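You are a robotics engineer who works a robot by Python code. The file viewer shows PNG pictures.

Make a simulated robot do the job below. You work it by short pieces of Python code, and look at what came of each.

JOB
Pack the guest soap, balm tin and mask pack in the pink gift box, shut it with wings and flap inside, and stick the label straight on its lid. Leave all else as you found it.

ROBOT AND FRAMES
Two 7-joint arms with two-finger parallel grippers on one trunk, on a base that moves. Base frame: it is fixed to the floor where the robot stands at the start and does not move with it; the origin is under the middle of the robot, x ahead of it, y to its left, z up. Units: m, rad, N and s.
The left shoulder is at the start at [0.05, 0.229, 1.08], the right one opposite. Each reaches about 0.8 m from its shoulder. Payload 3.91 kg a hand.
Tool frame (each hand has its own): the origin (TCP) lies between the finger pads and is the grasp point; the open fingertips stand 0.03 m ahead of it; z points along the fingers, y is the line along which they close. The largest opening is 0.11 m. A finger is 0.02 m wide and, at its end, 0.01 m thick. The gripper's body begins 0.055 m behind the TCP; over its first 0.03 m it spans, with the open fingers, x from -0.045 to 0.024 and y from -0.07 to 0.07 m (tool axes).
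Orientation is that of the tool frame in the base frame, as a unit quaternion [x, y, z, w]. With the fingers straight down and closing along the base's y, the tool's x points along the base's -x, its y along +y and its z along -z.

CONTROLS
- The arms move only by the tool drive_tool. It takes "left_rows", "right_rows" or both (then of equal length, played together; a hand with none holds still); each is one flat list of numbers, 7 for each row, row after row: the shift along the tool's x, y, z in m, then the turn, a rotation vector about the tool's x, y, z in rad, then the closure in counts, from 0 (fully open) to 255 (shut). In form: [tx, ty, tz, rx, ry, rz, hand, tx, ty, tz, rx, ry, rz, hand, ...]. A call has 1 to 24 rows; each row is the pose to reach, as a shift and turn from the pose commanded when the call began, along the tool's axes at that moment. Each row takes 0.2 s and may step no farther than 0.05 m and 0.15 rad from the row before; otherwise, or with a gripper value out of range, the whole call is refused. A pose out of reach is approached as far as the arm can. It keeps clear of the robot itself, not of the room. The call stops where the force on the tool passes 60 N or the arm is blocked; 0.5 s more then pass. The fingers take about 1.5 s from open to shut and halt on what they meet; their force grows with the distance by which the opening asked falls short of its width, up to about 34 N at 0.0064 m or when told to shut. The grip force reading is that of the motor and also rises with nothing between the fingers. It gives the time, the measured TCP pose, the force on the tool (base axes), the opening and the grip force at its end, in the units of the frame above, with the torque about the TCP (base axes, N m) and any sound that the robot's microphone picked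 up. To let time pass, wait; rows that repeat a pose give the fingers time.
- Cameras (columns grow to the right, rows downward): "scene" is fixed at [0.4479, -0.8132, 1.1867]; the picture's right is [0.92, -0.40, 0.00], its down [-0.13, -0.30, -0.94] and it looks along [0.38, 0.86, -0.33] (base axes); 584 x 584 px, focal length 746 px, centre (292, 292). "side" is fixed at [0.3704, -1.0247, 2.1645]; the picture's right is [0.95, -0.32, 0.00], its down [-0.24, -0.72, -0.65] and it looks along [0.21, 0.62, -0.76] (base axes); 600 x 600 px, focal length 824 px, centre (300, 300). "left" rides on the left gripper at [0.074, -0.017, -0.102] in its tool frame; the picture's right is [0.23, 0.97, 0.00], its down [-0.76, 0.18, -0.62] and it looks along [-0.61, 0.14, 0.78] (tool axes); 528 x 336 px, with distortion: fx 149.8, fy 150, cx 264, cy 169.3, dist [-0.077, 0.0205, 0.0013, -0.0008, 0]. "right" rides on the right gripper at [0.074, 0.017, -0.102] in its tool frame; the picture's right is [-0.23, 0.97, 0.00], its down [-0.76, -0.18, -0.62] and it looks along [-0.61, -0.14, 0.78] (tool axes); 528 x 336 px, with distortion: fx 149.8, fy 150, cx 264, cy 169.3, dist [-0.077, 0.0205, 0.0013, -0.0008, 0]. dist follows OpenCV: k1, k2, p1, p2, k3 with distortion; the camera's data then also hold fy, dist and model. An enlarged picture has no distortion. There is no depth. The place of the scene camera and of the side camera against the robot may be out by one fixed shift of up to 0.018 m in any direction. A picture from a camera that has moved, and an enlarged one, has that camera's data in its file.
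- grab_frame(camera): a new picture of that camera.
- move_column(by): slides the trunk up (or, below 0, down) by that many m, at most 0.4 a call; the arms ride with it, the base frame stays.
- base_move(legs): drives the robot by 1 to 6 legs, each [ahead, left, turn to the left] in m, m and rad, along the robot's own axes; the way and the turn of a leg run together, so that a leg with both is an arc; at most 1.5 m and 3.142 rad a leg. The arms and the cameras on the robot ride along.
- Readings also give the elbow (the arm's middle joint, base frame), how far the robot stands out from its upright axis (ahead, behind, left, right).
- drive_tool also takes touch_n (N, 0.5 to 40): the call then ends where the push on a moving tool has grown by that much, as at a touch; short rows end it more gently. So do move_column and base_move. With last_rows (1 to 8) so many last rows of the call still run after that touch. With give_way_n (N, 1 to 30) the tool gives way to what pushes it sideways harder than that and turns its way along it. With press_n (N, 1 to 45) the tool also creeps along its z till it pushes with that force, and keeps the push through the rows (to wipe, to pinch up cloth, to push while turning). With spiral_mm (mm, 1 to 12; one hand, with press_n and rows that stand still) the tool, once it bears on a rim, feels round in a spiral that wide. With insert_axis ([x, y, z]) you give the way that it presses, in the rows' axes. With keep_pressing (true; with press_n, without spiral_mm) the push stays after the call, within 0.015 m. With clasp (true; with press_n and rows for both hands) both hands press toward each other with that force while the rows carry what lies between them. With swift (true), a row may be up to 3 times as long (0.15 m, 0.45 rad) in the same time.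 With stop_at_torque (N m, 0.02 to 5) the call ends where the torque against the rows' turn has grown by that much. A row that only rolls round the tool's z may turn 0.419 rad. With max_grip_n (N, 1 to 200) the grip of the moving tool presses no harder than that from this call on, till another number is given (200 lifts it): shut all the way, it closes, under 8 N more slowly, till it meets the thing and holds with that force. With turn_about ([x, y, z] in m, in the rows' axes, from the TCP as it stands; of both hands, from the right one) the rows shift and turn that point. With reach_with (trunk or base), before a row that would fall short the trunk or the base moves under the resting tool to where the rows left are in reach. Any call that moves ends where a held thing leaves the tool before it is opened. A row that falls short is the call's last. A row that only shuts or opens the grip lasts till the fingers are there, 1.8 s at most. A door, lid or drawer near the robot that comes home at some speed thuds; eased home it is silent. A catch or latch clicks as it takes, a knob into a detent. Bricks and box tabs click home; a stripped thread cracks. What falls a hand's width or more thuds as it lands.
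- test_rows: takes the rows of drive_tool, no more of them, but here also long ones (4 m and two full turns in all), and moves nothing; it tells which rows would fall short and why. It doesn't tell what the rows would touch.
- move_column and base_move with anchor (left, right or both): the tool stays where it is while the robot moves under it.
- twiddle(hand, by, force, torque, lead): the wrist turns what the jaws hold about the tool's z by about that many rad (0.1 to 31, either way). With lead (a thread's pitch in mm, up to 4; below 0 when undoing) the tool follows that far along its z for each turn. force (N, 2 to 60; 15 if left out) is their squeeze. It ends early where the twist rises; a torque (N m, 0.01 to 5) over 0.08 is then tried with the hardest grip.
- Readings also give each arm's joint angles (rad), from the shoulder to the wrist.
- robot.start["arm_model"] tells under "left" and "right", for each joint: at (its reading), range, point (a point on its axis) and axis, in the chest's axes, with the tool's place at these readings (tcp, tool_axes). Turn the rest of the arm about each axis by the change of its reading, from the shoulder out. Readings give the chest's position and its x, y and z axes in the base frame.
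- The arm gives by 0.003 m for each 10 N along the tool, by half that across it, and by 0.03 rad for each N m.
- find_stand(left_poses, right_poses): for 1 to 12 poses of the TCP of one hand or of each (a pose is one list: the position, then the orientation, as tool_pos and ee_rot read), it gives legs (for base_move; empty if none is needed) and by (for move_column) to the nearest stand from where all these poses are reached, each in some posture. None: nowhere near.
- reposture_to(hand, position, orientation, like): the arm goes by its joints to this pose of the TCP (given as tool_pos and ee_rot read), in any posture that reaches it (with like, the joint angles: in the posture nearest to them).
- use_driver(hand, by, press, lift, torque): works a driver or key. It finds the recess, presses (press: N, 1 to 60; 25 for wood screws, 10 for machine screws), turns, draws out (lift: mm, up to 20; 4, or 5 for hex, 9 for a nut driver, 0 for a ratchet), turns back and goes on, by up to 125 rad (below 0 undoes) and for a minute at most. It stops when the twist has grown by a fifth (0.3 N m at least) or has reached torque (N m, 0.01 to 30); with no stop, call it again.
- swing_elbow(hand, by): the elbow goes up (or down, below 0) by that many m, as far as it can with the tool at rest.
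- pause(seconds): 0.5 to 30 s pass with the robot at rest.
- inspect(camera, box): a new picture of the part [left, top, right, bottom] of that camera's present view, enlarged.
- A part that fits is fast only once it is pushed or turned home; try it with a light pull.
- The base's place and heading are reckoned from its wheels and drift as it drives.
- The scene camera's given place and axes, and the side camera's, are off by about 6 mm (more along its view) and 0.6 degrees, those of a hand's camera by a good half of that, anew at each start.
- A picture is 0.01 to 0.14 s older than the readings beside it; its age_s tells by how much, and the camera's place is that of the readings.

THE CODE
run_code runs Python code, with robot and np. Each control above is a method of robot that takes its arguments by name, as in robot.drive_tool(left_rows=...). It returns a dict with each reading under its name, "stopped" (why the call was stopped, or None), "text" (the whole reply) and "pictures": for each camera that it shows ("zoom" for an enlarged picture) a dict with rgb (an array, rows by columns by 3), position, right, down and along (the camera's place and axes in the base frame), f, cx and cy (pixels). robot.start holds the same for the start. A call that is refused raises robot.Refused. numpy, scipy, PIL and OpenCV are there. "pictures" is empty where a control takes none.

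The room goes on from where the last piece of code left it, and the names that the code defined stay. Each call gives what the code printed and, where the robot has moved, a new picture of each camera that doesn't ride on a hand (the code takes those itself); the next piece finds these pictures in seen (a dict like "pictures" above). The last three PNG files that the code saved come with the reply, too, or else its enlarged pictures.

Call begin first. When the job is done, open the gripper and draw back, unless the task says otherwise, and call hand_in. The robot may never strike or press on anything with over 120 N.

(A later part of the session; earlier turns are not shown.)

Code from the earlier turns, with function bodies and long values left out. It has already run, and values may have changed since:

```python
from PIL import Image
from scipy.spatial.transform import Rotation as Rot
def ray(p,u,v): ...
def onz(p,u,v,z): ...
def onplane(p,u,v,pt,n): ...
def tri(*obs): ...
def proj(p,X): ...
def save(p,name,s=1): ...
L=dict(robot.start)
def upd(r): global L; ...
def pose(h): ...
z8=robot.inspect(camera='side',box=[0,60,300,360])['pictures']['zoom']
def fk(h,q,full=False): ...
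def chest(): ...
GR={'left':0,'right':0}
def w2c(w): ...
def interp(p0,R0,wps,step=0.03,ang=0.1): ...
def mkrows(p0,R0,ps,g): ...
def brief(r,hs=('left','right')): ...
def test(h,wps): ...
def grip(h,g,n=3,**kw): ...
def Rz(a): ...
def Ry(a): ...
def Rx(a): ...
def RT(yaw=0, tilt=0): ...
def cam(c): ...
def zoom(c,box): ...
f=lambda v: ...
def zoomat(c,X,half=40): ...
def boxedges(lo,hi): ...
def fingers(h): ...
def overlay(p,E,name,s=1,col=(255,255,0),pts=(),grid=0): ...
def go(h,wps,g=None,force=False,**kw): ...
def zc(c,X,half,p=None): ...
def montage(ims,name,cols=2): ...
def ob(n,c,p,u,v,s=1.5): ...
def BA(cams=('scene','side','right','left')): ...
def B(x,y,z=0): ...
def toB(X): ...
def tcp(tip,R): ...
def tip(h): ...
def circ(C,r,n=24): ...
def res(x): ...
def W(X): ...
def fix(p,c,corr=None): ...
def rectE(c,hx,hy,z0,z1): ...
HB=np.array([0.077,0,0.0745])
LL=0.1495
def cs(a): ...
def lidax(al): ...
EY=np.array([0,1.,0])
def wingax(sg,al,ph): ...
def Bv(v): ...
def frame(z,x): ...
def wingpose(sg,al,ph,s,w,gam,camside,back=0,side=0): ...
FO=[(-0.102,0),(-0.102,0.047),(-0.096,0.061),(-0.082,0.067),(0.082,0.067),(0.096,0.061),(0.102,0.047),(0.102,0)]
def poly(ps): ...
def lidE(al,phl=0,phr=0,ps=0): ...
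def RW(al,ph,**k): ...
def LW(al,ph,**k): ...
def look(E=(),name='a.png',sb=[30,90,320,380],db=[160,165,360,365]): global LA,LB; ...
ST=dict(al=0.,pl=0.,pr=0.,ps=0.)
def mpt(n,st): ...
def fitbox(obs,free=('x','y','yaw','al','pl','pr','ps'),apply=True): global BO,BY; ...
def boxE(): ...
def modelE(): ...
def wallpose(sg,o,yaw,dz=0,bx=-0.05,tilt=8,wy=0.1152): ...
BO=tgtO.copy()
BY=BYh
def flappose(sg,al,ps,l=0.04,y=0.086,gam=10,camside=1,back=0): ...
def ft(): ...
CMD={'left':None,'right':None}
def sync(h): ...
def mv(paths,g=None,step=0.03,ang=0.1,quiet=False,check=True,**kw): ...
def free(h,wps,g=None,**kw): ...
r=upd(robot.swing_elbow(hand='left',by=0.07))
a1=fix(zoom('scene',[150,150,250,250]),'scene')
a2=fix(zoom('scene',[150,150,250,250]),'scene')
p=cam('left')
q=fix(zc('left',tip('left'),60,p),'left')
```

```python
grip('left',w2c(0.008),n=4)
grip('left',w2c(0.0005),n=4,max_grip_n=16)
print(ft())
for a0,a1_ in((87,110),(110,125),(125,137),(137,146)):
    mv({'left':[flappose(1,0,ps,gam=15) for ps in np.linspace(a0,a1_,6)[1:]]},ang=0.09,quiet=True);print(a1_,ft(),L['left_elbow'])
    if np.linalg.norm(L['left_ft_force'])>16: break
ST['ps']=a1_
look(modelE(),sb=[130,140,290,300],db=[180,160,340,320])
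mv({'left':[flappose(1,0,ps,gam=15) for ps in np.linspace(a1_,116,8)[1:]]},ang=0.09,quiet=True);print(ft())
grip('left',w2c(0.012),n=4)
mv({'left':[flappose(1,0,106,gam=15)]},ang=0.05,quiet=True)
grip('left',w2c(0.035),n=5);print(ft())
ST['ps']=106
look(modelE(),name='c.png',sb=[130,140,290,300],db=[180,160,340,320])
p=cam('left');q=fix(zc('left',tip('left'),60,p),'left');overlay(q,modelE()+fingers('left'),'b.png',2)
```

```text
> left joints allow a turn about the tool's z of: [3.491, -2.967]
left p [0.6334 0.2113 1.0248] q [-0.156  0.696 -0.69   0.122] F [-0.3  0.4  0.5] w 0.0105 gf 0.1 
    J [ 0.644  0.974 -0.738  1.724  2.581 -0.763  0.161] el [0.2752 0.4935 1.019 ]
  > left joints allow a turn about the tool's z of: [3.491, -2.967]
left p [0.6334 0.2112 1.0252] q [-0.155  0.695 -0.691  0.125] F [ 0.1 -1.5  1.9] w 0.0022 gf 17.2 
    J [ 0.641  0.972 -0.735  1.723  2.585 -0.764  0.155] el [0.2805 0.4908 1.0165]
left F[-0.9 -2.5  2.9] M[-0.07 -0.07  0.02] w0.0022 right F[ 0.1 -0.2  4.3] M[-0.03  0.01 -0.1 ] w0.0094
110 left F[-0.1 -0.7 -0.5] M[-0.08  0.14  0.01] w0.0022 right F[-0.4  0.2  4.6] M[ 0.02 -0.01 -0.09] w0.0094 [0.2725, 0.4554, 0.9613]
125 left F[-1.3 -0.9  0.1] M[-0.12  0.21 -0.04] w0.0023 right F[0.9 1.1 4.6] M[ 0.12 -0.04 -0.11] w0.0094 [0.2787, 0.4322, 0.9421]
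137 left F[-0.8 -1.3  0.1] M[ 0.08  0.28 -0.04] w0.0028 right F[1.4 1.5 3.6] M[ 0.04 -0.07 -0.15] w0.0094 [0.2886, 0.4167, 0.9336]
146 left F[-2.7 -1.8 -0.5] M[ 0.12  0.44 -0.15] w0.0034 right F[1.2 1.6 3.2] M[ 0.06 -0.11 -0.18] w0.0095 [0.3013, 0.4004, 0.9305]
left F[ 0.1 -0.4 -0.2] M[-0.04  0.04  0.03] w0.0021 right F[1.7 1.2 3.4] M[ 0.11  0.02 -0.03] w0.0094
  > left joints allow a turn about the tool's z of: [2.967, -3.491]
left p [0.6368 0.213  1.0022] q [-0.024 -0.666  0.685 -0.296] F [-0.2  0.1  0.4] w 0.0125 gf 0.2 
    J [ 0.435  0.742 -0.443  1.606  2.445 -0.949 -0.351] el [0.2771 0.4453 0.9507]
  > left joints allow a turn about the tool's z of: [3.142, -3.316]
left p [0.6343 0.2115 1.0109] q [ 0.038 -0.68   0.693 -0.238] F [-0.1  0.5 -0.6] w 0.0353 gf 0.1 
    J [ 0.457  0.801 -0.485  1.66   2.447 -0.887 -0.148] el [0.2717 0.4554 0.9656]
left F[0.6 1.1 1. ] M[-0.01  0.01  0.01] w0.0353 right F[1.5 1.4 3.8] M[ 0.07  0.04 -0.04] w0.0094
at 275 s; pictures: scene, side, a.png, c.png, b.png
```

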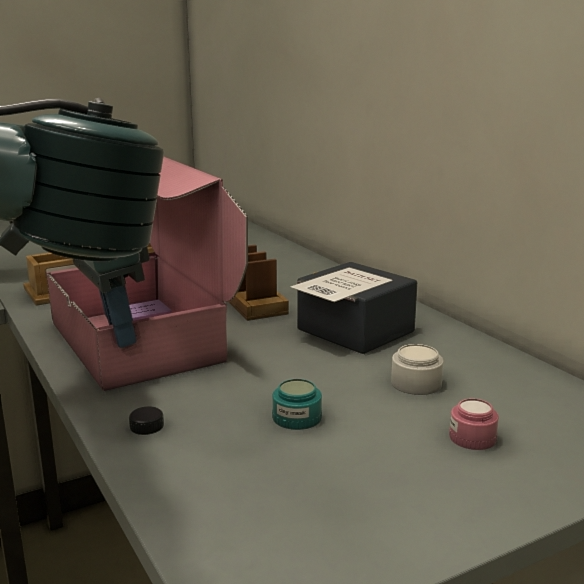

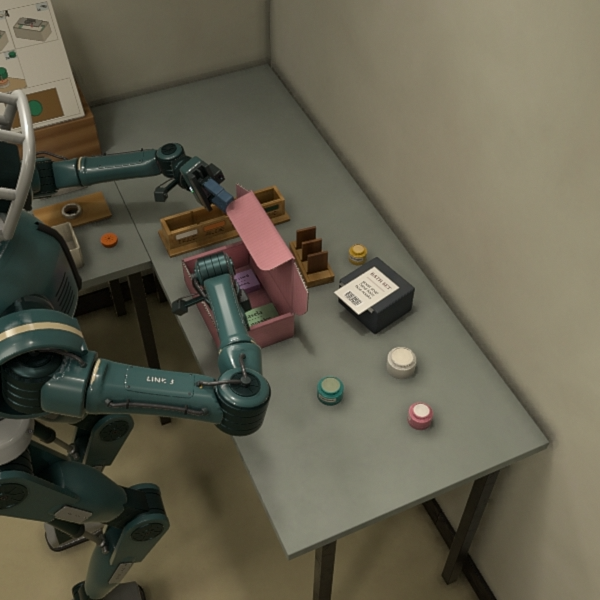

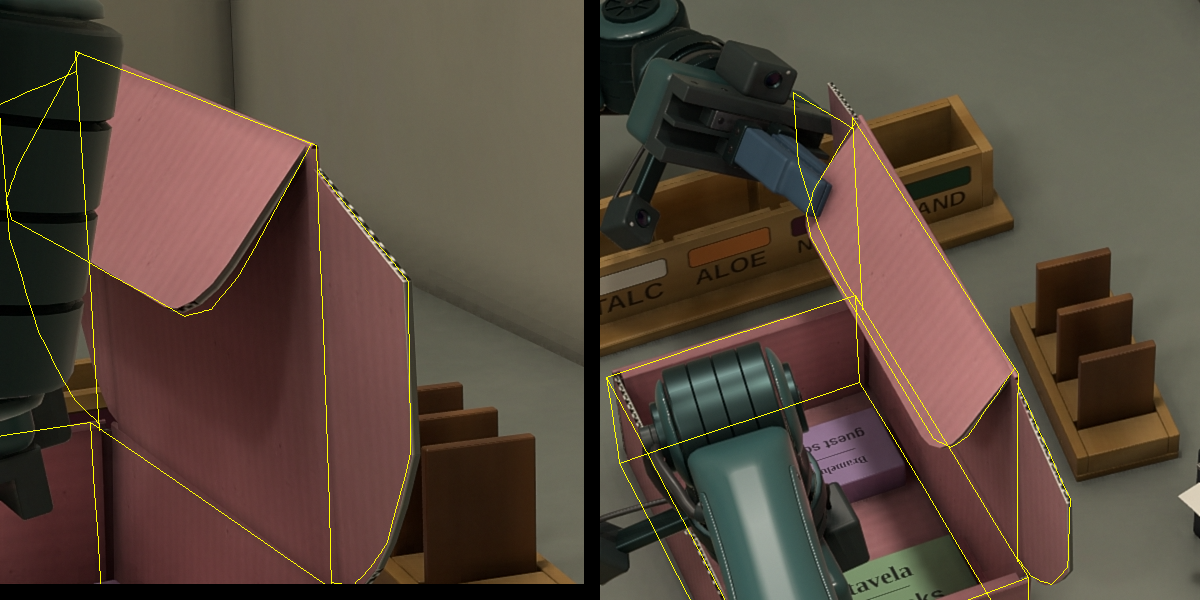

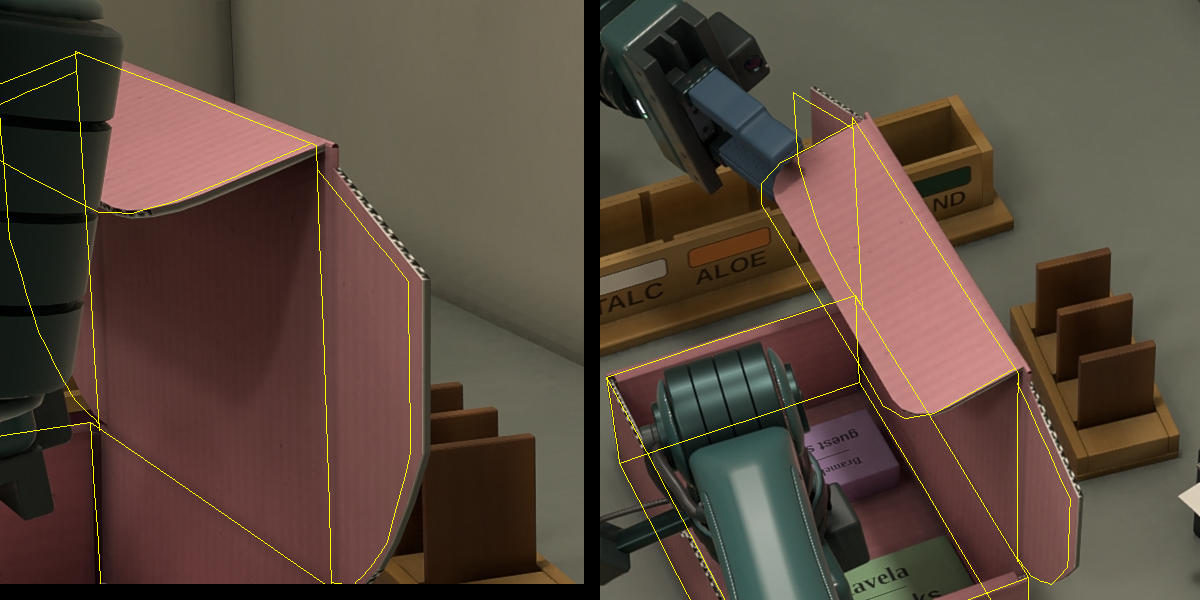

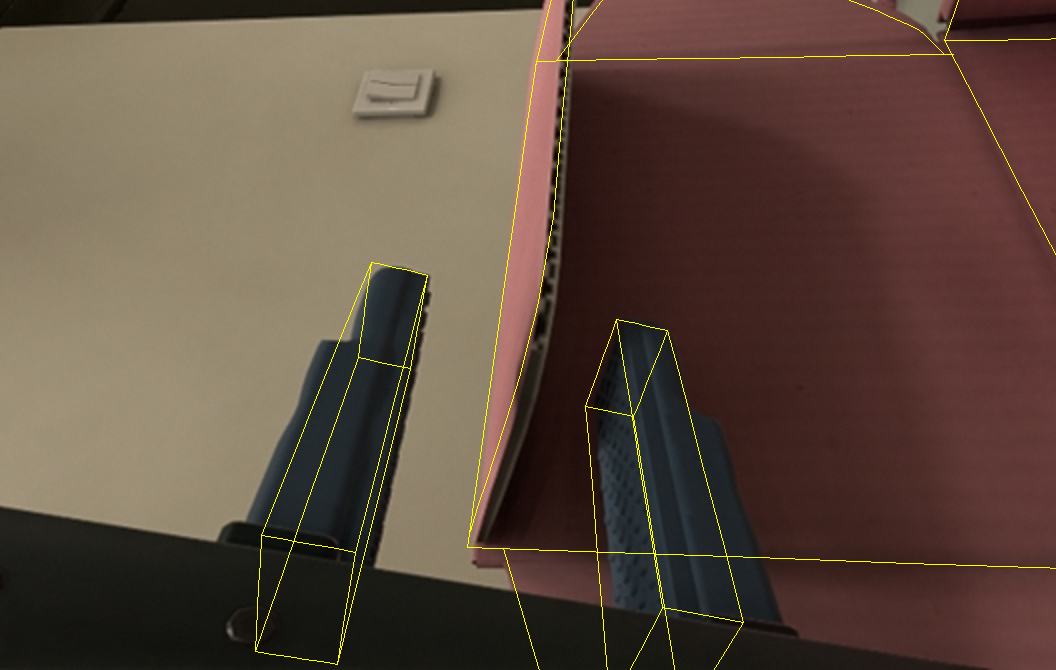

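```python
mv({'left':[flappose(1,0,106,gam=15,back=0.05),flappose(1,0,106,gam=15,back=0.10)]},step=0.015,quiet=True)
r=upd(robot.swing_elbow(hand='left',by=0.06));brief(r,('left',))
look(sb=[20,130,280,390],db=[170,160,350,360])
```

```text
left p [0.5968 0.3051 1.003 ] q [ 0.039 -0.679  0.693 -0.239] F [-0.5  0.5  0.2] w 0.0353 gf 0.0 
    J [ 0.398  1.087 -0.548  1.587  2.833 -1.044 -0.421] el [0.23  0.509 1.026]
at 278 s; pictures: scene, side, a.png
```

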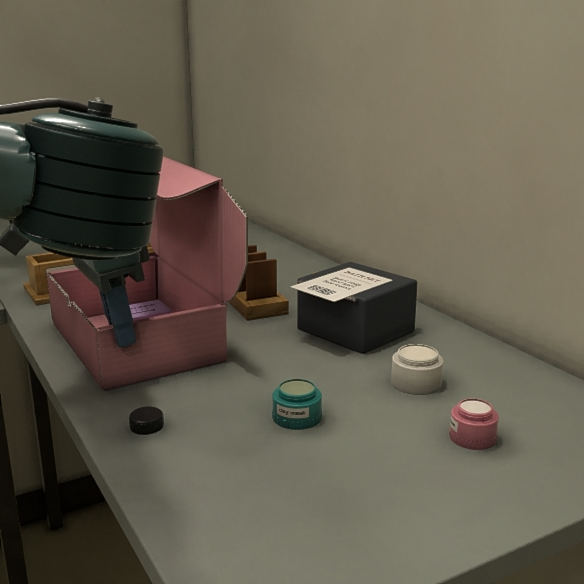

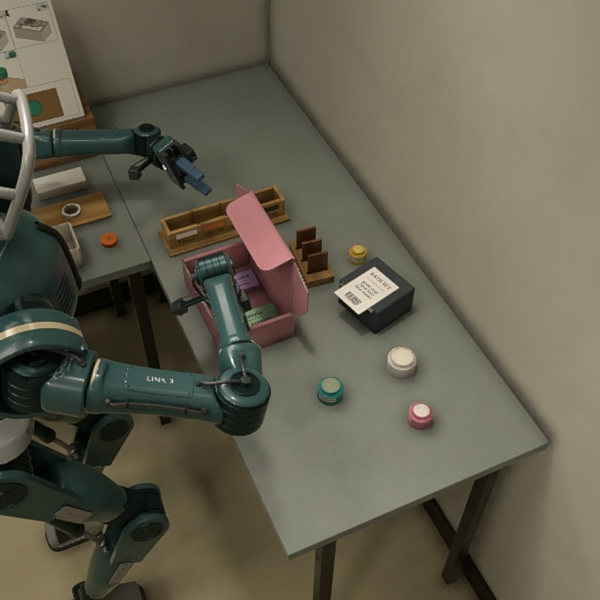

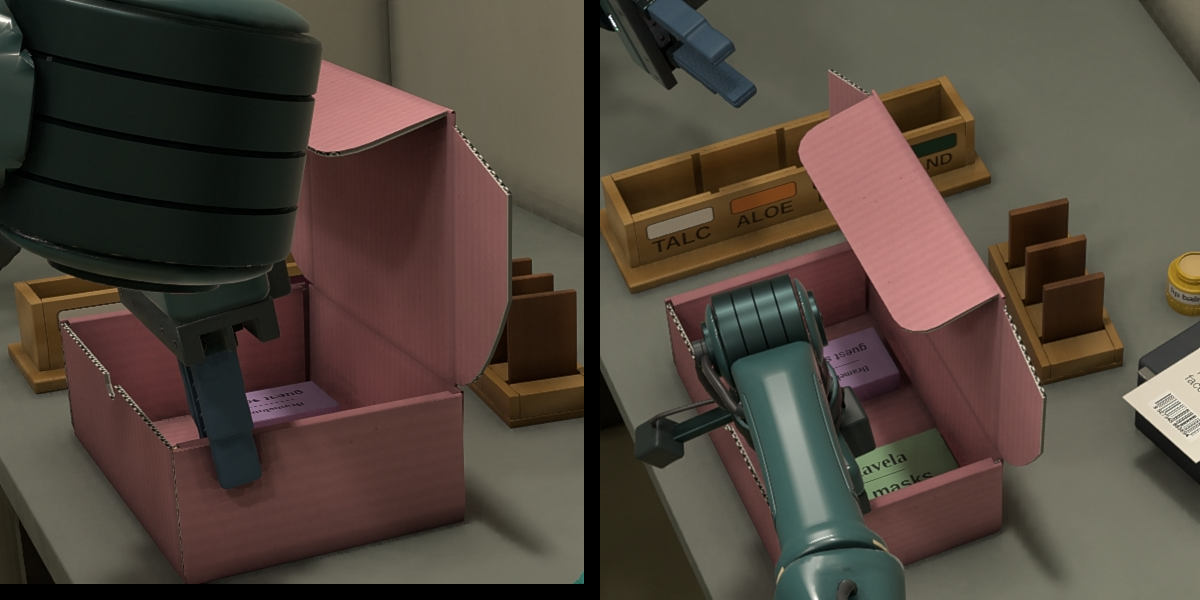

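```python
fitbox([(LA,dict(NFt=(174,448),NBt=(463,393),NBb=(464,521),FFt=(61,322),lidN=(452,112),wtN=(507,192),wbN=(508,298))),
 (LB,dict(NBt=(402,460),NBb=(402,530),FFt=(67,302),lidN=(401,296),lidF=(274,92),wtN=(443,397),wtF=(230,71),flapN=(300,324),flapF=(199,152)))])
def handboxes(h,w):
    s=-1 if h=='left' else 1;Bx=[]
    for sg in(1,-1):
        y=sorted([sg*w/2,sg*(w/2+0.01)]);Bx.append(('tip',[-0.01,y[0],0.006],[0.01,y[1],0.03]))
        y=sorted([sg*w/2,sg*(w/2+0.016)]);Bx.append(('root',[-0.012,y[0],-0.055],[0.012,y[1],0.006]))
    Bx+=[('body',[-0.024,-0.061,-0.115],[0.024,0.061,-0.055]),('small',[-0.045,-0.019,-0.093],[-0.024,0.019,-0.055]),('ring',[-0.04,-0.04,-0.14],[0.04,0.04,-0.11]),('wrist',[-0.047,-0.047,-0.24],[0.047,0.047,-0.14]),('cam',[0.04,s*0.019-0.019,-0.135],[0.102,s*0.019+0.019,-0.092])]
    return Bx
def handpts(h,PR,w):
    o=[]
    for n,lo,hi in handboxes(h,w):
        for a_,b_ in boxedges(lo,hi): o+=list(np.linspace(a_,b_,7))
    return PR[0]+PR[1].apply(np.array(o))
def clear(h,PR,w,pts,skip=()):
    X=PR[1].inv().apply(np.array(pts)-PR[0]);best={}
    for n,lo,hi in handboxes(h,w):
        if n in skip: continue
        d=np.linalg.norm(np.maximum(0,np.maximum(np.array(lo)-X,X-np.array(hi))),axis=1).min();best[n]=min(d,best.get(n,9))
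    n=min(best,key=best.get);return n,round(best[n]*1000)
def epts(E,n=12): return np.concatenate([np.linspace(a_,b_,max(2,int(np.linalg.norm(b_-a_)/0.003))) for a_,b_ in E])
def flappts(al,ps):
    es,ew=lidax(al);c,s=cs(ps);ef=es*c+ew*s
    return epts(poly([HB+LL*es+y*EY+l*ef for y,l in FO+FO[:1]]))
for tl in(8,45):
  RH=wallpose(-1,BO,BY,tilt=tl)
  for gam,s_ in((35,0.07),(45,0.075),(50,0.08),(55,0.08),(60,0.085)):
    print(tl,gam,s_,[(clear('left',wingpose(1,0,ph,s_,0.046,gam,1),0.003,flappts(0,ST['ps'])),clear('left',wingpose(1,0,ph,s_,0.046,gam,1),0.003,handpts('right',RH,0.01))) for ph in(90,115,132)])
print(test('left',[wingpose(1,0,0,0.08,0.046,55,1,back=0.06)]+[wingpose(1,0,ph,0.08,0.046,55,1) for ph in range(0,136,15)]))
print(test('right',[wallpose(-1,BO,BY,tilt=45)]))
```

```text
{'x': 618.4, 'y': 95.7, 'yaw': 7.4, 'al': -2.8, 'pl': 5.2, 'pr': 0.4, 'ps': 107.2} rms 1.54 max 3.1
8 35 0.07 [(('root', 9), ('body', 99)), (('root', 0), ('wrist', 36)), (('root', 0), ('wrist', 0))]
8 45 0.075 [(('root', 15), ('body', 99)), (('root', 4), ('wrist', 22)), (('root', 0), ('wrist', 0))]
8 50 0.08 [(('root', 16), ('body', 99)), (('root', 5), ('wrist', 22)), (('root', 0), ('wrist', 0))]
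8 55 0.08 [(('root', 20), ('body', 99)), (('root', 10), ('wrist', 22)), (('root', 0), ('wrist', 0))]
8 60 0.085 [(('root', 19), ('body', 99)), (('root', 10), ('wrist', 22)), (('root', 0), ('wrist', 0))]
45 35 0.07 [(('root', 9), ('cam', 124)), (('root', 0), ('cam', 54)), (('root', 0), ('cam', 55))]
45 45 0.075 [(('root', 15), ('cam', 122)), (('root', 4), ('cam', 37)), (('root', 0), ('cam', 36))]
45 50 0.08 [(('root', 16), ('body', 121)), (('root', 5), ('cam', 30)), (('root', 0), ('cam', 30))]
45 55 0.08 [(('root', 20), ('body', 114)), (('root', 10), ('wrist', 23)), (('root', 0), ('cam', 19))]
45 60 0.085 [(('root', 19), ('body', 110)), (('root', 10), ('wrist', 7)), (('root', 0), ('wrist', 7))]
left hand would fall short: row 11 (row 11: the arm would meet the other arm; short by 0.005 m and 0.07 rad; the last pose is in reach with the trunk moved by -0.05 m; with reach_with the robot looks for a place from which the rows are in reach)
every row is in reach
at 278 s; pictures: scene, side
```

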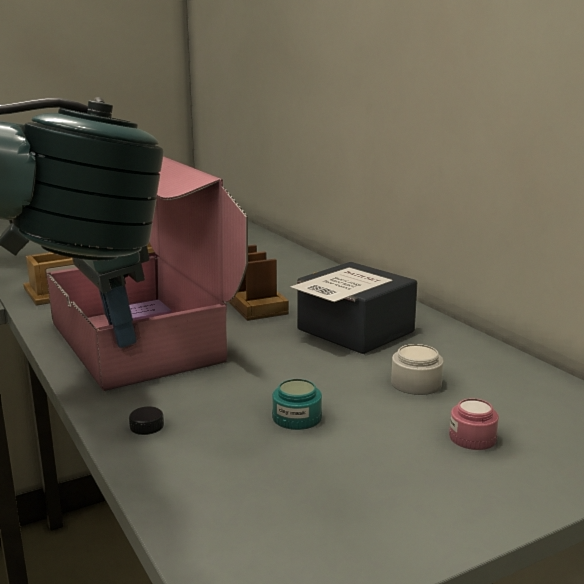

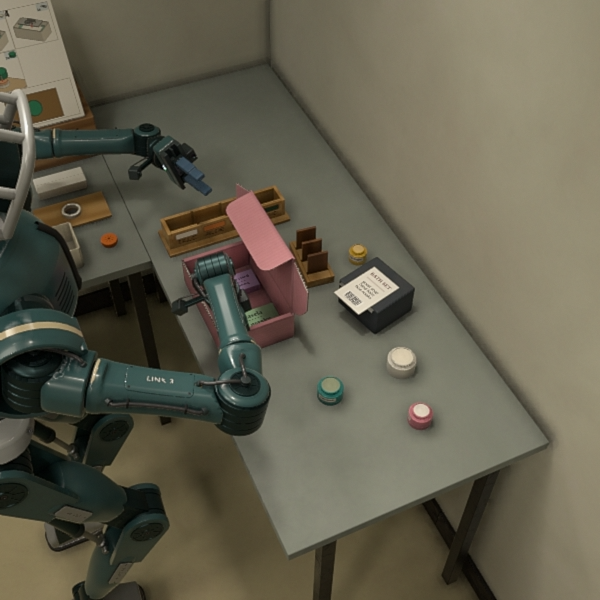

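```python
wallE=lambda: epts(poly([(-0.0765,-0.1185,0.0745),(-0.0765,0.1185,0.0745),(0.078,0.1185,0.0745)])+poly([(-0.0765,-0.1185,0.0745),(0.078,-0.1185,0.0745)]))
RH=wallpose(-1,BO,BY,tilt=45)
for gam,s_ in((45,0.055),(50,0.055),(55,0.055),(50,0.06),(55,0.06),(55,0.065),(60,0.065)):
    PR=wingpose(1,-3,135,s_,0.046,gam,1)
    print(gam,s_,clear('left',PR,0.003,flappts(-3,ST['ps'])),clear('left',PR,0.003,handpts('right',RH,0.01)),clear('left',PR,0.003,wallE()))
print(clear('right',RH,0.01,wallE(),skip=('tip','root')))
grip('right',w2c(0.017),n=4)
free('right',[wallpose(-1,BO,BY,tilt=tl,bx=-0.05+0.012*(tl-8)/37) for tl in(8,15,25,35,45)],ang=0.09)
grip('right',255,n=3,max_grip_n=15)
print(ft())
print(test('left',[wingpose(1,0,0,0.058,0.046,52,1,back=0.06)]+[wingpose(1,-3,ph,0.058,0.046,52,1) for ph in range(0,136,15)]))
```

```text
45 0.055 ('body', 0) ('cam', 38) ('tip', 65)
50 0.055 ('body', 0) ('cam', 26) ('cam', 64)
55 0.055 ('body', 0) ('cam', 16) ('cam', 50)
50 0.06 ('body', 0) ('cam', 29) ('tip', 69)
55 0.06 ('body', 0) ('cam', 17) ('cam', 55)
55 0.065 ('body', 0) ('cam', 20) ('cam', 60)
60 0.065 ('body', 0) ('wrist', 11) ('cam', 47)
('body', 52)
  > right joints allow a turn about the tool's z of: [5.061, -1.222]
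right p [ 0.582  -0.0248  0.8829] q [-0.058  0.996  0.003  0.07 ] F [ 0.4 -1.  -1.1] w 0.0168 gf 0.1 
    J [ 1.342  0.499 -1.593  1.897 -1.941  1.489 -1.733] el [ 0.5223 -0.3251  1.0961]
  > right joints allow a turn about the tool's z of: [4.363, -2.443]
right p [ 0.5732 -0.0264  0.8735] q [-0.061  0.922  0.027  0.381] F [ 1.   0.4 -0.8] w 0.0168 gf 0.1 
    J [ 1.264  0.513 -1.847  2.192 -2.815  1.56  -1.328] el [ 0.5111 -0.3289  1.0697]
right dev mm [-1.3 -0.1 -0.7] deg 0.35
  > right joints allow a turn about the tool's z of: [4.363, -2.443]
right p [ 0.5733 -0.0266  0.8735] q [-0.06   0.922  0.026  0.381] F [ 0.2 -0.2 -0.8] w 0.0093 gf 17.0 
    J [ 1.264  0.511 -1.847  2.192 -2.813  1.564 -1.328] el [ 0.5111 -0.3289  1.0697]
left F[ 0.4 -0.1 -0.5] M[ 0.02 -0.02 -0.01] w0.0353 right F[ 0.2 -1.2  0.9] M[ 0.    0.02 -0.09] w0.0093
every row is in reach
at 285 s; pictures: scene, side
```

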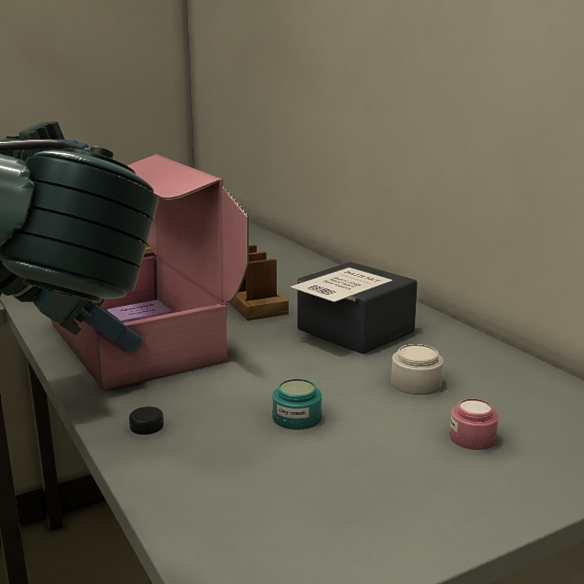

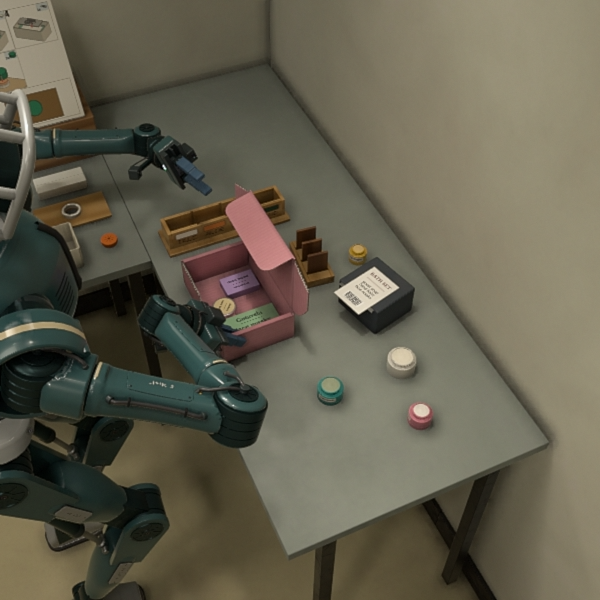

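```python
RH=pose('right');rp=handpts('right',RH,0.01);fp=flappts(-3,ST['ps']);we=wallE()
out=[]
for gam in(45,50,55,60,65,70):
  for s_ in(0.055,0.065,0.075,0.085,0.095):
    for w_ in(0.046,0.05):
      mx=0
      for ph in range(110,142,2):
        PR=wingpose(1,-3,ph,s_,w_,gam,1)
        c1,c2,c3=clear('left',PR,0.003,fp),clear('left',PR,0.003,rp),clear('left',PR,0.003,we)
        if c1[1]<3 or c2[1]<12 or c3[1]<8: break
        mx=ph
      out.append((mx,gam,s_,w_,c1,c2,c3))
for o in sorted(out,reverse=True)[:14]: print(o)
```

```text
(122, 55, 0.085, 0.05, ('root', 2), ('cam', 18), ('cam', 79))
(120, 55, 0.085, 0.046, ('root', 1), ('cam', 21), ('cam', 79))
(120, 50, 0.075, 0.05, ('body', 2), ('cam', 23), ('tip', 77))
(118, 60, 0.085, 0.05, ('root', 9), ('cam', 7), ('cam', 66))
(118, 60, 0.085, 0.046, ('body', 7), ('cam', 10), ('cam', 66))
(118, 55, 0.075, 0.05, ('body', 5), ('cam', 10), ('cam', 70))
(118, 55, 0.075, 0.046, ('body', 2), ('cam', 14), ('cam', 70))
(118, 55, 0.065, 0.05, ('body', 0), ('cam', 6), ('cam', 60))
(118, 55, 0.055, 0.05, ('body', 3), ('cam', 9), ('cam', 50))
(118, 55, 0.055, 0.046, ('body', 1), ('cam', 9), ('cam', 50))
(118, 50, 0.075, 0.046, ('body', 1), ('cam', 26), ('tip', 76))
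(118, 45, 0.075, 0.05, ('root', 2), ('cam', 31), ('tip', 77))
(116, 60, 0.095, 0.05, ('root', 2), ('cam', 15), ('cam', 77))
(116, 55, 0.065, 0.046, ('body', 0), ('cam', 15), ('cam', 60))
at 285 s; pictures: none, as the robot has not moved
```

```python
def LWp(ph,al=None,**k): return wingpose(1,ST['al'] if al is None else al,ph,0.082,0.047,55,1,**k)
P1,R1=LWp(ST['pl'],back=0.06)
free('left',[(np.array([0.62,0.35,1.07]),R1),(P1,R1)],g=w2c(0.03),step=0.02,ang=0.12)
free('left',[LWp(ST['pl'],back=0.04)],step=0.01)
p=cam('left');q=fix(zc('left',tip('left'),70,p),'left');overlay(q,modelE()+fingers('left'),'b.png',2)
look(modelE()+fingers('left'),sb=[60,120,280,340],db=[180,130,340,290])
```

```text
> left joints allow a turn about the tool's z of: [1.745, -4.189]
left p [0.6616 0.3288 1.0076] q [ 0.548  0.7   -0.304  0.342] F [ 0.8 -0.4 -1.2] w 0.0302 gf 0.0 
    J [ 0.922  0.813 -0.545  1.258  1.899 -1.599 -1.145] el [0.3449 0.4679 1.0381]
left dev mm [ 0.  -0.6  0.1] deg 0.39
  > left joints allow a turn about the tool's z of: [1.745, -4.189]
left p [0.6652 0.3116 0.9961] q [ 0.549  0.699 -0.302  0.346] F [ 1.2 -0.2 -0.3] w 0.0302 gf 0.1 
    J [ 0.899  0.801 -0.569  1.283  1.895 -1.545 -1.148] el [0.3443 0.4655 1.0329]
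left dev mm [ 0.5 -1.8  0.1] deg 0.45
at 290 s; pictures: scene, side, b.png, a.png
```

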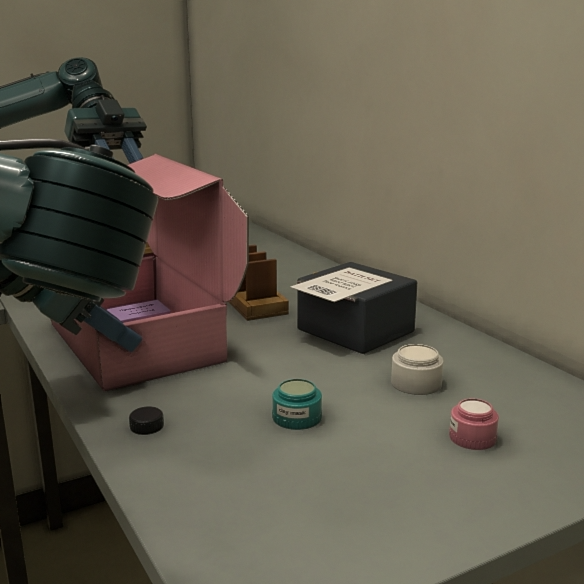

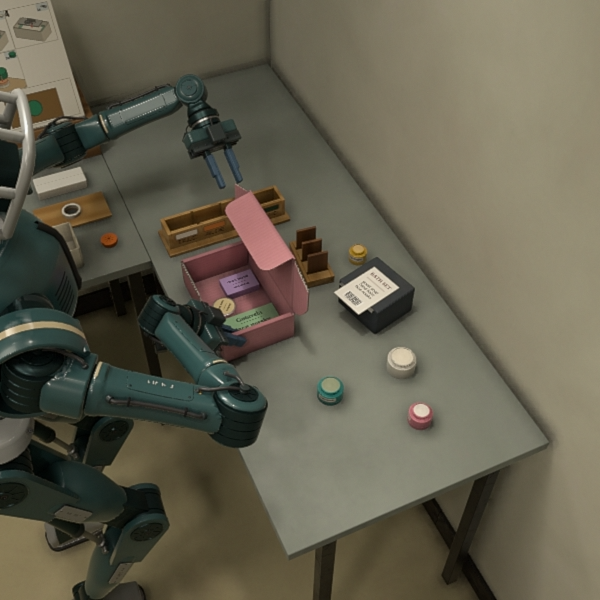

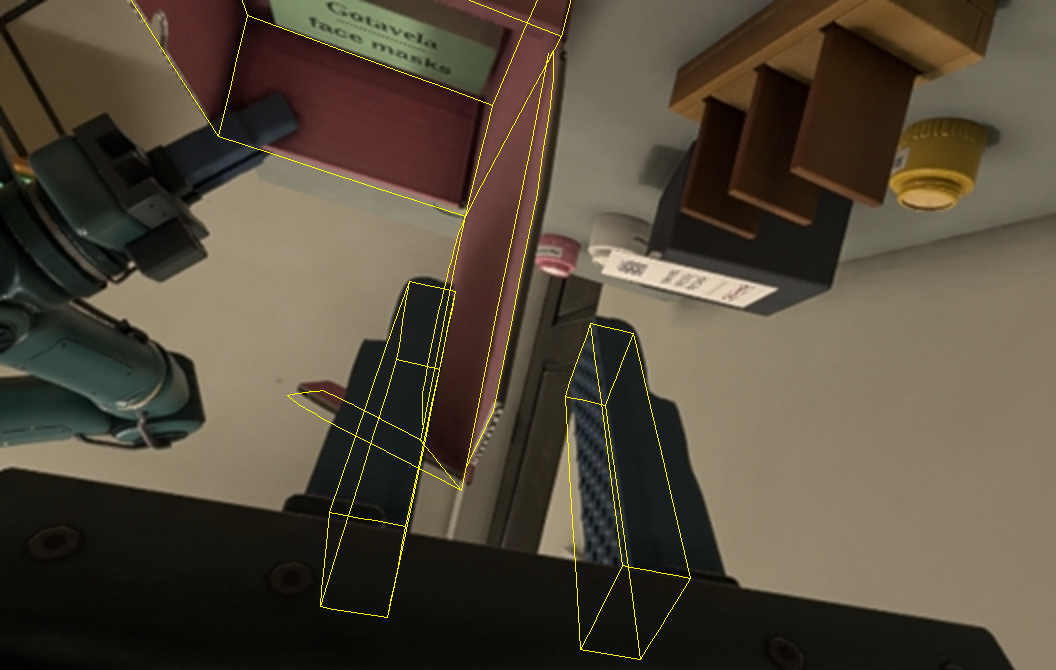

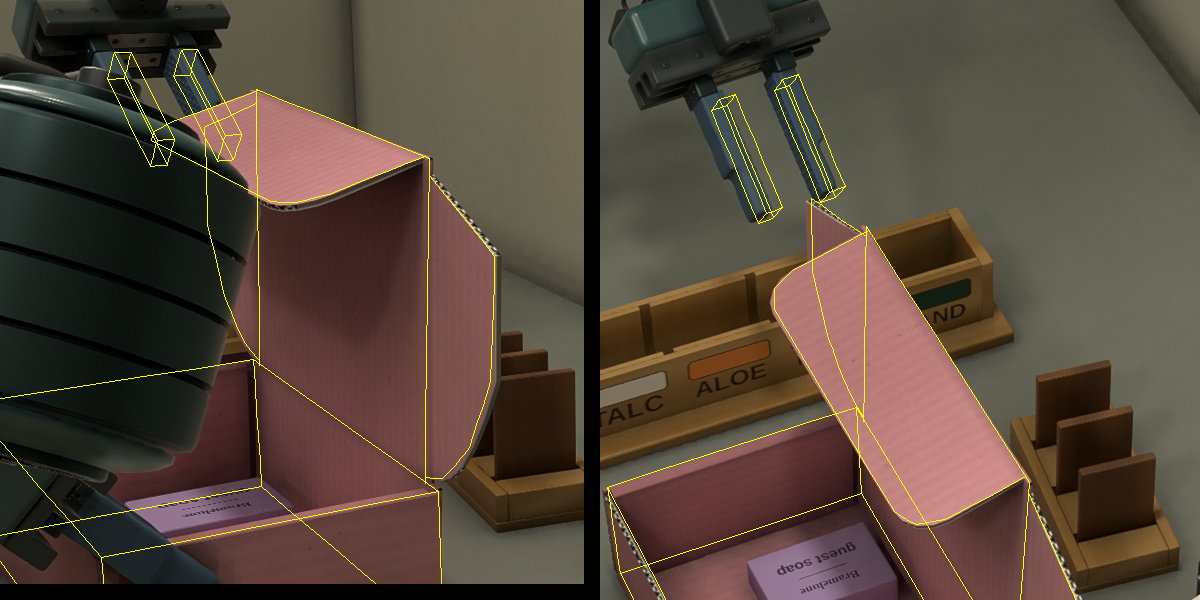

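```python
free('left',[LWp(ST['pl'])],step=0.01,quiet=True)
grip('left',w2c(0.008),n=4)
grip('left',w2c(0.0005),n=4,max_grip_n=14)
print(ft())
for a0,a1_ in((5,30),(30,60),(60,90),(90,110),(110,121)):
    mv({'left':[LWp(ph) for ph in np.linspace(a0,a1_,7)[1:]]},ang=0.09,quiet=True);print(a1_,ft(),L['left_elbow'])
    if np.linalg.norm(L['left_ft_force'])>12: break
ST['pl']=a1_
look(modelE(),sb=[20,120,280,380],db=[160,150,340,330])
p=cam('left');overlay(fix(p,'left'),modelE(),'b.png',2)
```

```text
> left joints allow a turn about the tool's z of: [1.92, -4.189]
left p [0.6705 0.2828 0.9728] q [ 0.543  0.702 -0.305  0.345] F [-0.6  0.1  0.4] w 0.0073 gf 0.1 
    J [ 0.862  0.75  -0.59   1.309  1.857 -1.477 -1.127] el [0.3494 0.4541 1.0222]
  > left joints allow a turn about the tool's z of: [1.92, -4.189]
left p [0.6713 0.283  0.9725] q [ 0.545  0.7   -0.304  0.346] F [0.5 2.  0.5] w 0.0023 gf 14.5 
    J [ 0.86   0.752 -0.588  1.311  1.855 -1.475 -1.131] el [0.3494 0.4541 1.0222]
left F[ 1.1  2.2 -0.5] M[ 0.17 -0.12  0.09] w0.0026 right F[-1.5 -2.1  0.1] M[-0.05 -0.    0.01] w0.0092
30 left F[0.8 3.2 0.3] M[ 0.05 -0.07  0.04] w0.0023 right F[ 0.3 -1.6  0.4] M[-0.04 -0.02  0.05] w0.0092 [0.2758, 0.4963, 1.0222]
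60 left F[-0.4  2.3  0.2] M[ 0.05 -0.12  0.1 ] w0.0023 right F[-0.4 -1.7 -0.3] M[-0.06 -0.04  0.01] w0.0092 [0.2647, 0.4886, 1.0054]
90 left F[ 1.1  1.7 -0.2] M[-0.01 -0.09  0.01] w0.0025 right F[-1.2 -0.8  0.8] M[-0.02 -0.03  0.02] w0.0092 [0.3286, 0.4101, 0.9498]
110 left F[ 0.8  1.1 -0.2] M[ 0.02 -0.02 -0.03] w0.0021 right F[ 1.6 -1.2  0.3] M[-0.05  0.03 -0.02] w0.0092 [0.3766, 0.3433, 0.9419]
121 left F[0.  0.8 0.4] M[ 0.03  0.01 -0.02] w0.0027 right F[-1.  -1.7  0. ] M[-0.04  0.02  0.03] w0.0092 [0.356, 0.2509, 0.9042]
at 308 s; pictures: scene, side, a.png, b.png
```

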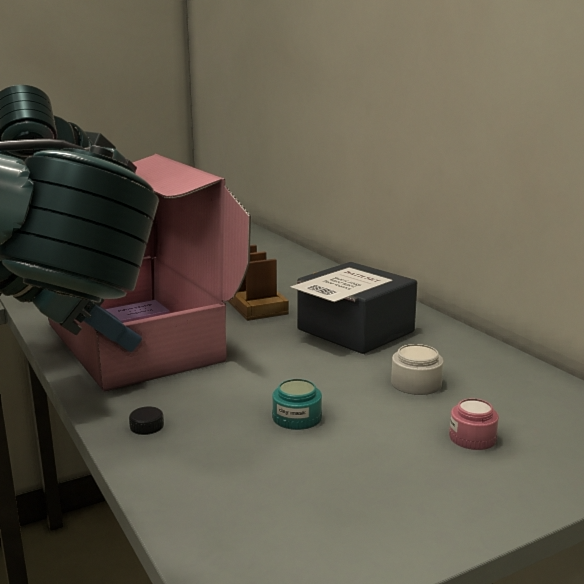

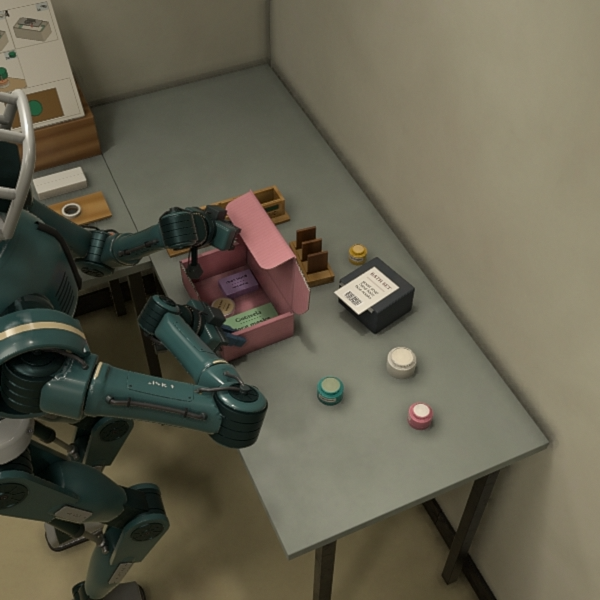

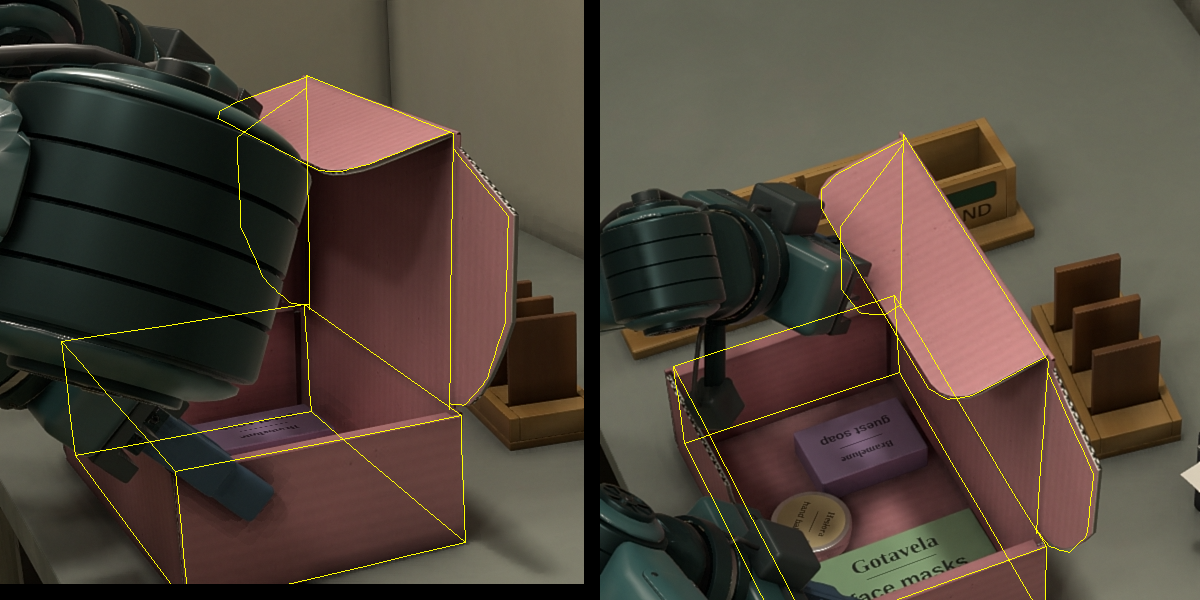

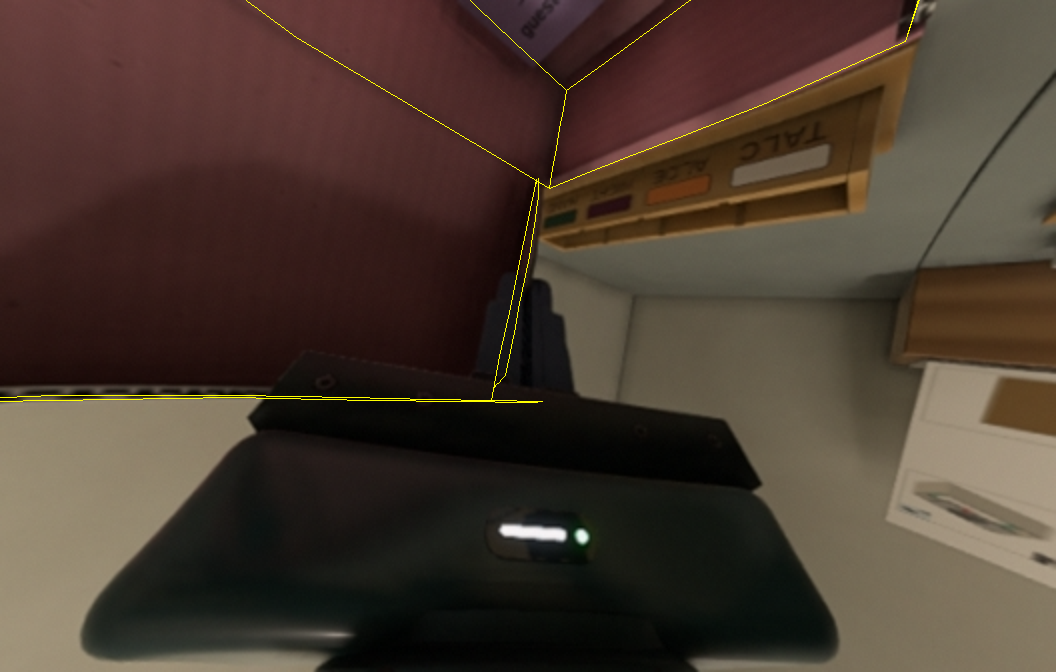

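```python
mv({'left':[LWp(ph) for ph in (116,110,104)]},ang=0.09,quiet=True);print(ft(),L['left_elbow'])
grip('left',w2c(0.012),n=4)
r=upd(robot.swing_elbow(hand='left',by=0.08));brief(r,('left',))
mv({'left':[LWp(ph) for ph in (98,92)]},ang=0.09,quiet=True)
grip('left',w2c(0.028),n=4);print(ft())
ST['pl']=92
p=cam('left');q=fix(zc('left',tip('left'),70,p),'left');overlay(q,modelE()+fingers('left'),'b.png',2)
```

```text
left F[-0.1  0.1 -1.3] M[0.   0.02 0.01] w0.0025 right F[-0.3 -1.1 -0.4] M[-0.03 -0.03  0.06] w0.0092 [0.318, 0.2686, 0.883]
  > left joints allow a turn about the tool's z of: [5.411, -0.698]
left p [0.6196 0.1858 0.9777] q [-0.165  0.884  0.087  0.429] F [ 0.5 -0.4  0.1] w 0.0122 gf 0.2 
    J [ 0.417  0.117 -0.572  2.166 -0.351 -1.813  0.661] el [0.318  0.2686 0.883 ]
  > the left forearm leant on something, up to 8 N
left p [0.6194 0.1862 0.9774] q [-0.166  0.883  0.089  0.43 ] F [-0.6  1.   0.8] w 0.0122 gf 0.2 
    J [ 0.745  0.456 -0.934  2.166  0.024 -1.894  1.152] el [0.3714 0.3753 0.9561]
  > left joints allow a turn about the tool's z of: [5.236, -2.269]
left p [0.6152 0.2015 0.9778] q [-0.075  0.896  0.035  0.436] F [ 0.  -0.4 -1.3] w 0.0288 gf 0.0 
    J [ 0.698  0.623 -0.864  2.257  0.194 -1.672  1.049] el [0.3411 0.416  0.9691]
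left F[ 0.5 -0.1  0.6] M[-0.01 -0.03 -0.02] w0.0288 right F[-0.1 -1.2 -0.4] M[-0.03 -0.02  0.02] w0.0092
at 317 s; pictures: scene, side, b.png
```

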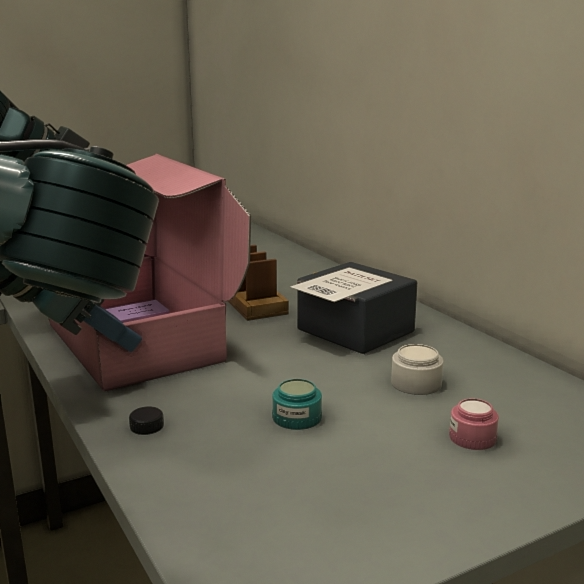

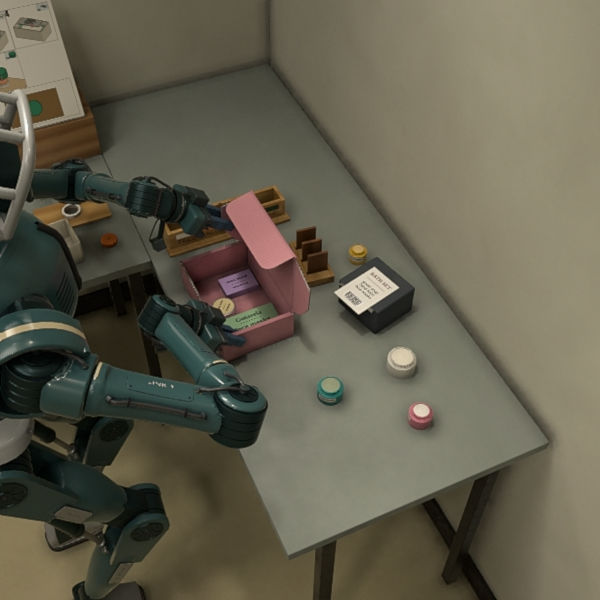

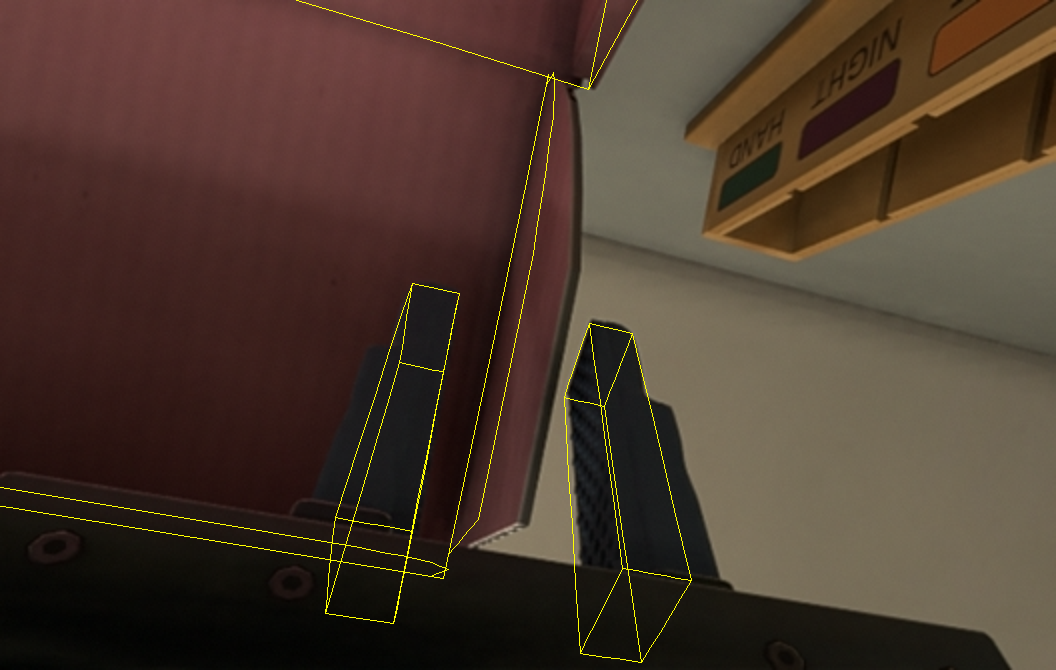

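```python
n8=zoom('side',[0,60,300,360])
c8=lambda p: Image.fromarray(p['rgb'].astype(np.uint8)).crop((0,220,330,480)).resize((660,520),Image.BICUBIC)
montage([c8(z8),c8(n8)],'a.png')
```

```text
at 317 s; pictures: a.png
```

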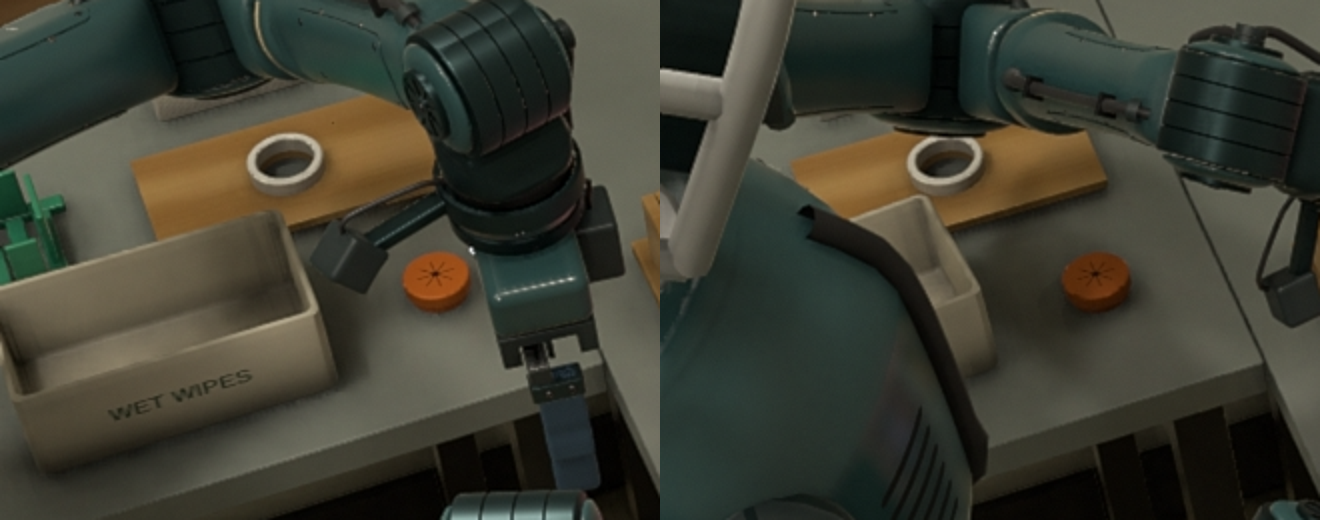

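```python
r=upd(robot.swing_elbow(hand='left',by=0.08));brief(r,('left',))
mv({'left':[LWp(90,back=0.045)]},step=0.012)
grip('right',w2c(0.022),n=4)
r=upd(robot.move_column(by=0.07));brief(r);print(L['chest position'],L['trunk travel left (down, up)'])
look(sb=[20,120,280,380],db=[160,150,340,350])
p=cam('left');q=fix(zc('left',B(0.04,0.106,0.13),60,p),'left');overlay(q,modelE(),'b.png',2)
```

```text
left p [0.6151 0.201  0.9779] q [-0.075  0.896  0.036  0.437] F [-0.6  0.5  0.5] w 0.0288 gf 0.0 
    J [ 1.023  0.768 -1.227  2.257  0.337 -1.595  1.339] el [0.3652 0.4541 1.0407]
  > left joints allow a turn about the tool's z of: [5.236, -2.793]
left p [0.5805 0.2002 1.0061] q [-0.06   0.897  0.028  0.437] F [-0.3 -0.5 -0.6] w 0.0288 gf 0.1 
    J [ 1.061  0.817 -1.196  2.407  0.415 -1.676  1.349] el [0.3599 0.4634 1.0543]
left dev mm [0.9 2.5 2.4] deg 0.33
  > right joints allow a turn about the tool's z of: [4.363, -2.443]
right p [ 0.5731 -0.0264  0.8735] q [-0.06   0.922  0.026  0.382] F [-0.5  0.8 -0.1] w 0.0223 gf 0.1 
    J [ 1.264  0.511 -1.847  2.192 -2.815  1.56  -1.328] el [ 0.5088 -0.3299  1.0692]
left p [0.5799 0.1999 1.0736] q [-0.06   0.897  0.029  0.437] F [0.2 0.1 0.2] w 0.0288 gf 0.1 
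    J [ 1.061  0.815 -1.196  2.405  0.417 -1.679  1.349] el [0.3586 0.4641 1.121 ]
right p [ 0.5745 -0.0267  0.942 ] q [-0.059  0.922  0.025  0.381] F [ 0.1 -0.5  0.4] w 0.0223 gf 0.0 
    J [ 1.265  0.511 -1.847  2.194 -2.813  1.562 -1.328] el [ 0.5095 -0.3297  1.1399]
[0.1582, -0.0017, 1.2265] [-0.448, 0.055]
at 321 s; pictures: scene, side, a.png, b.png
```

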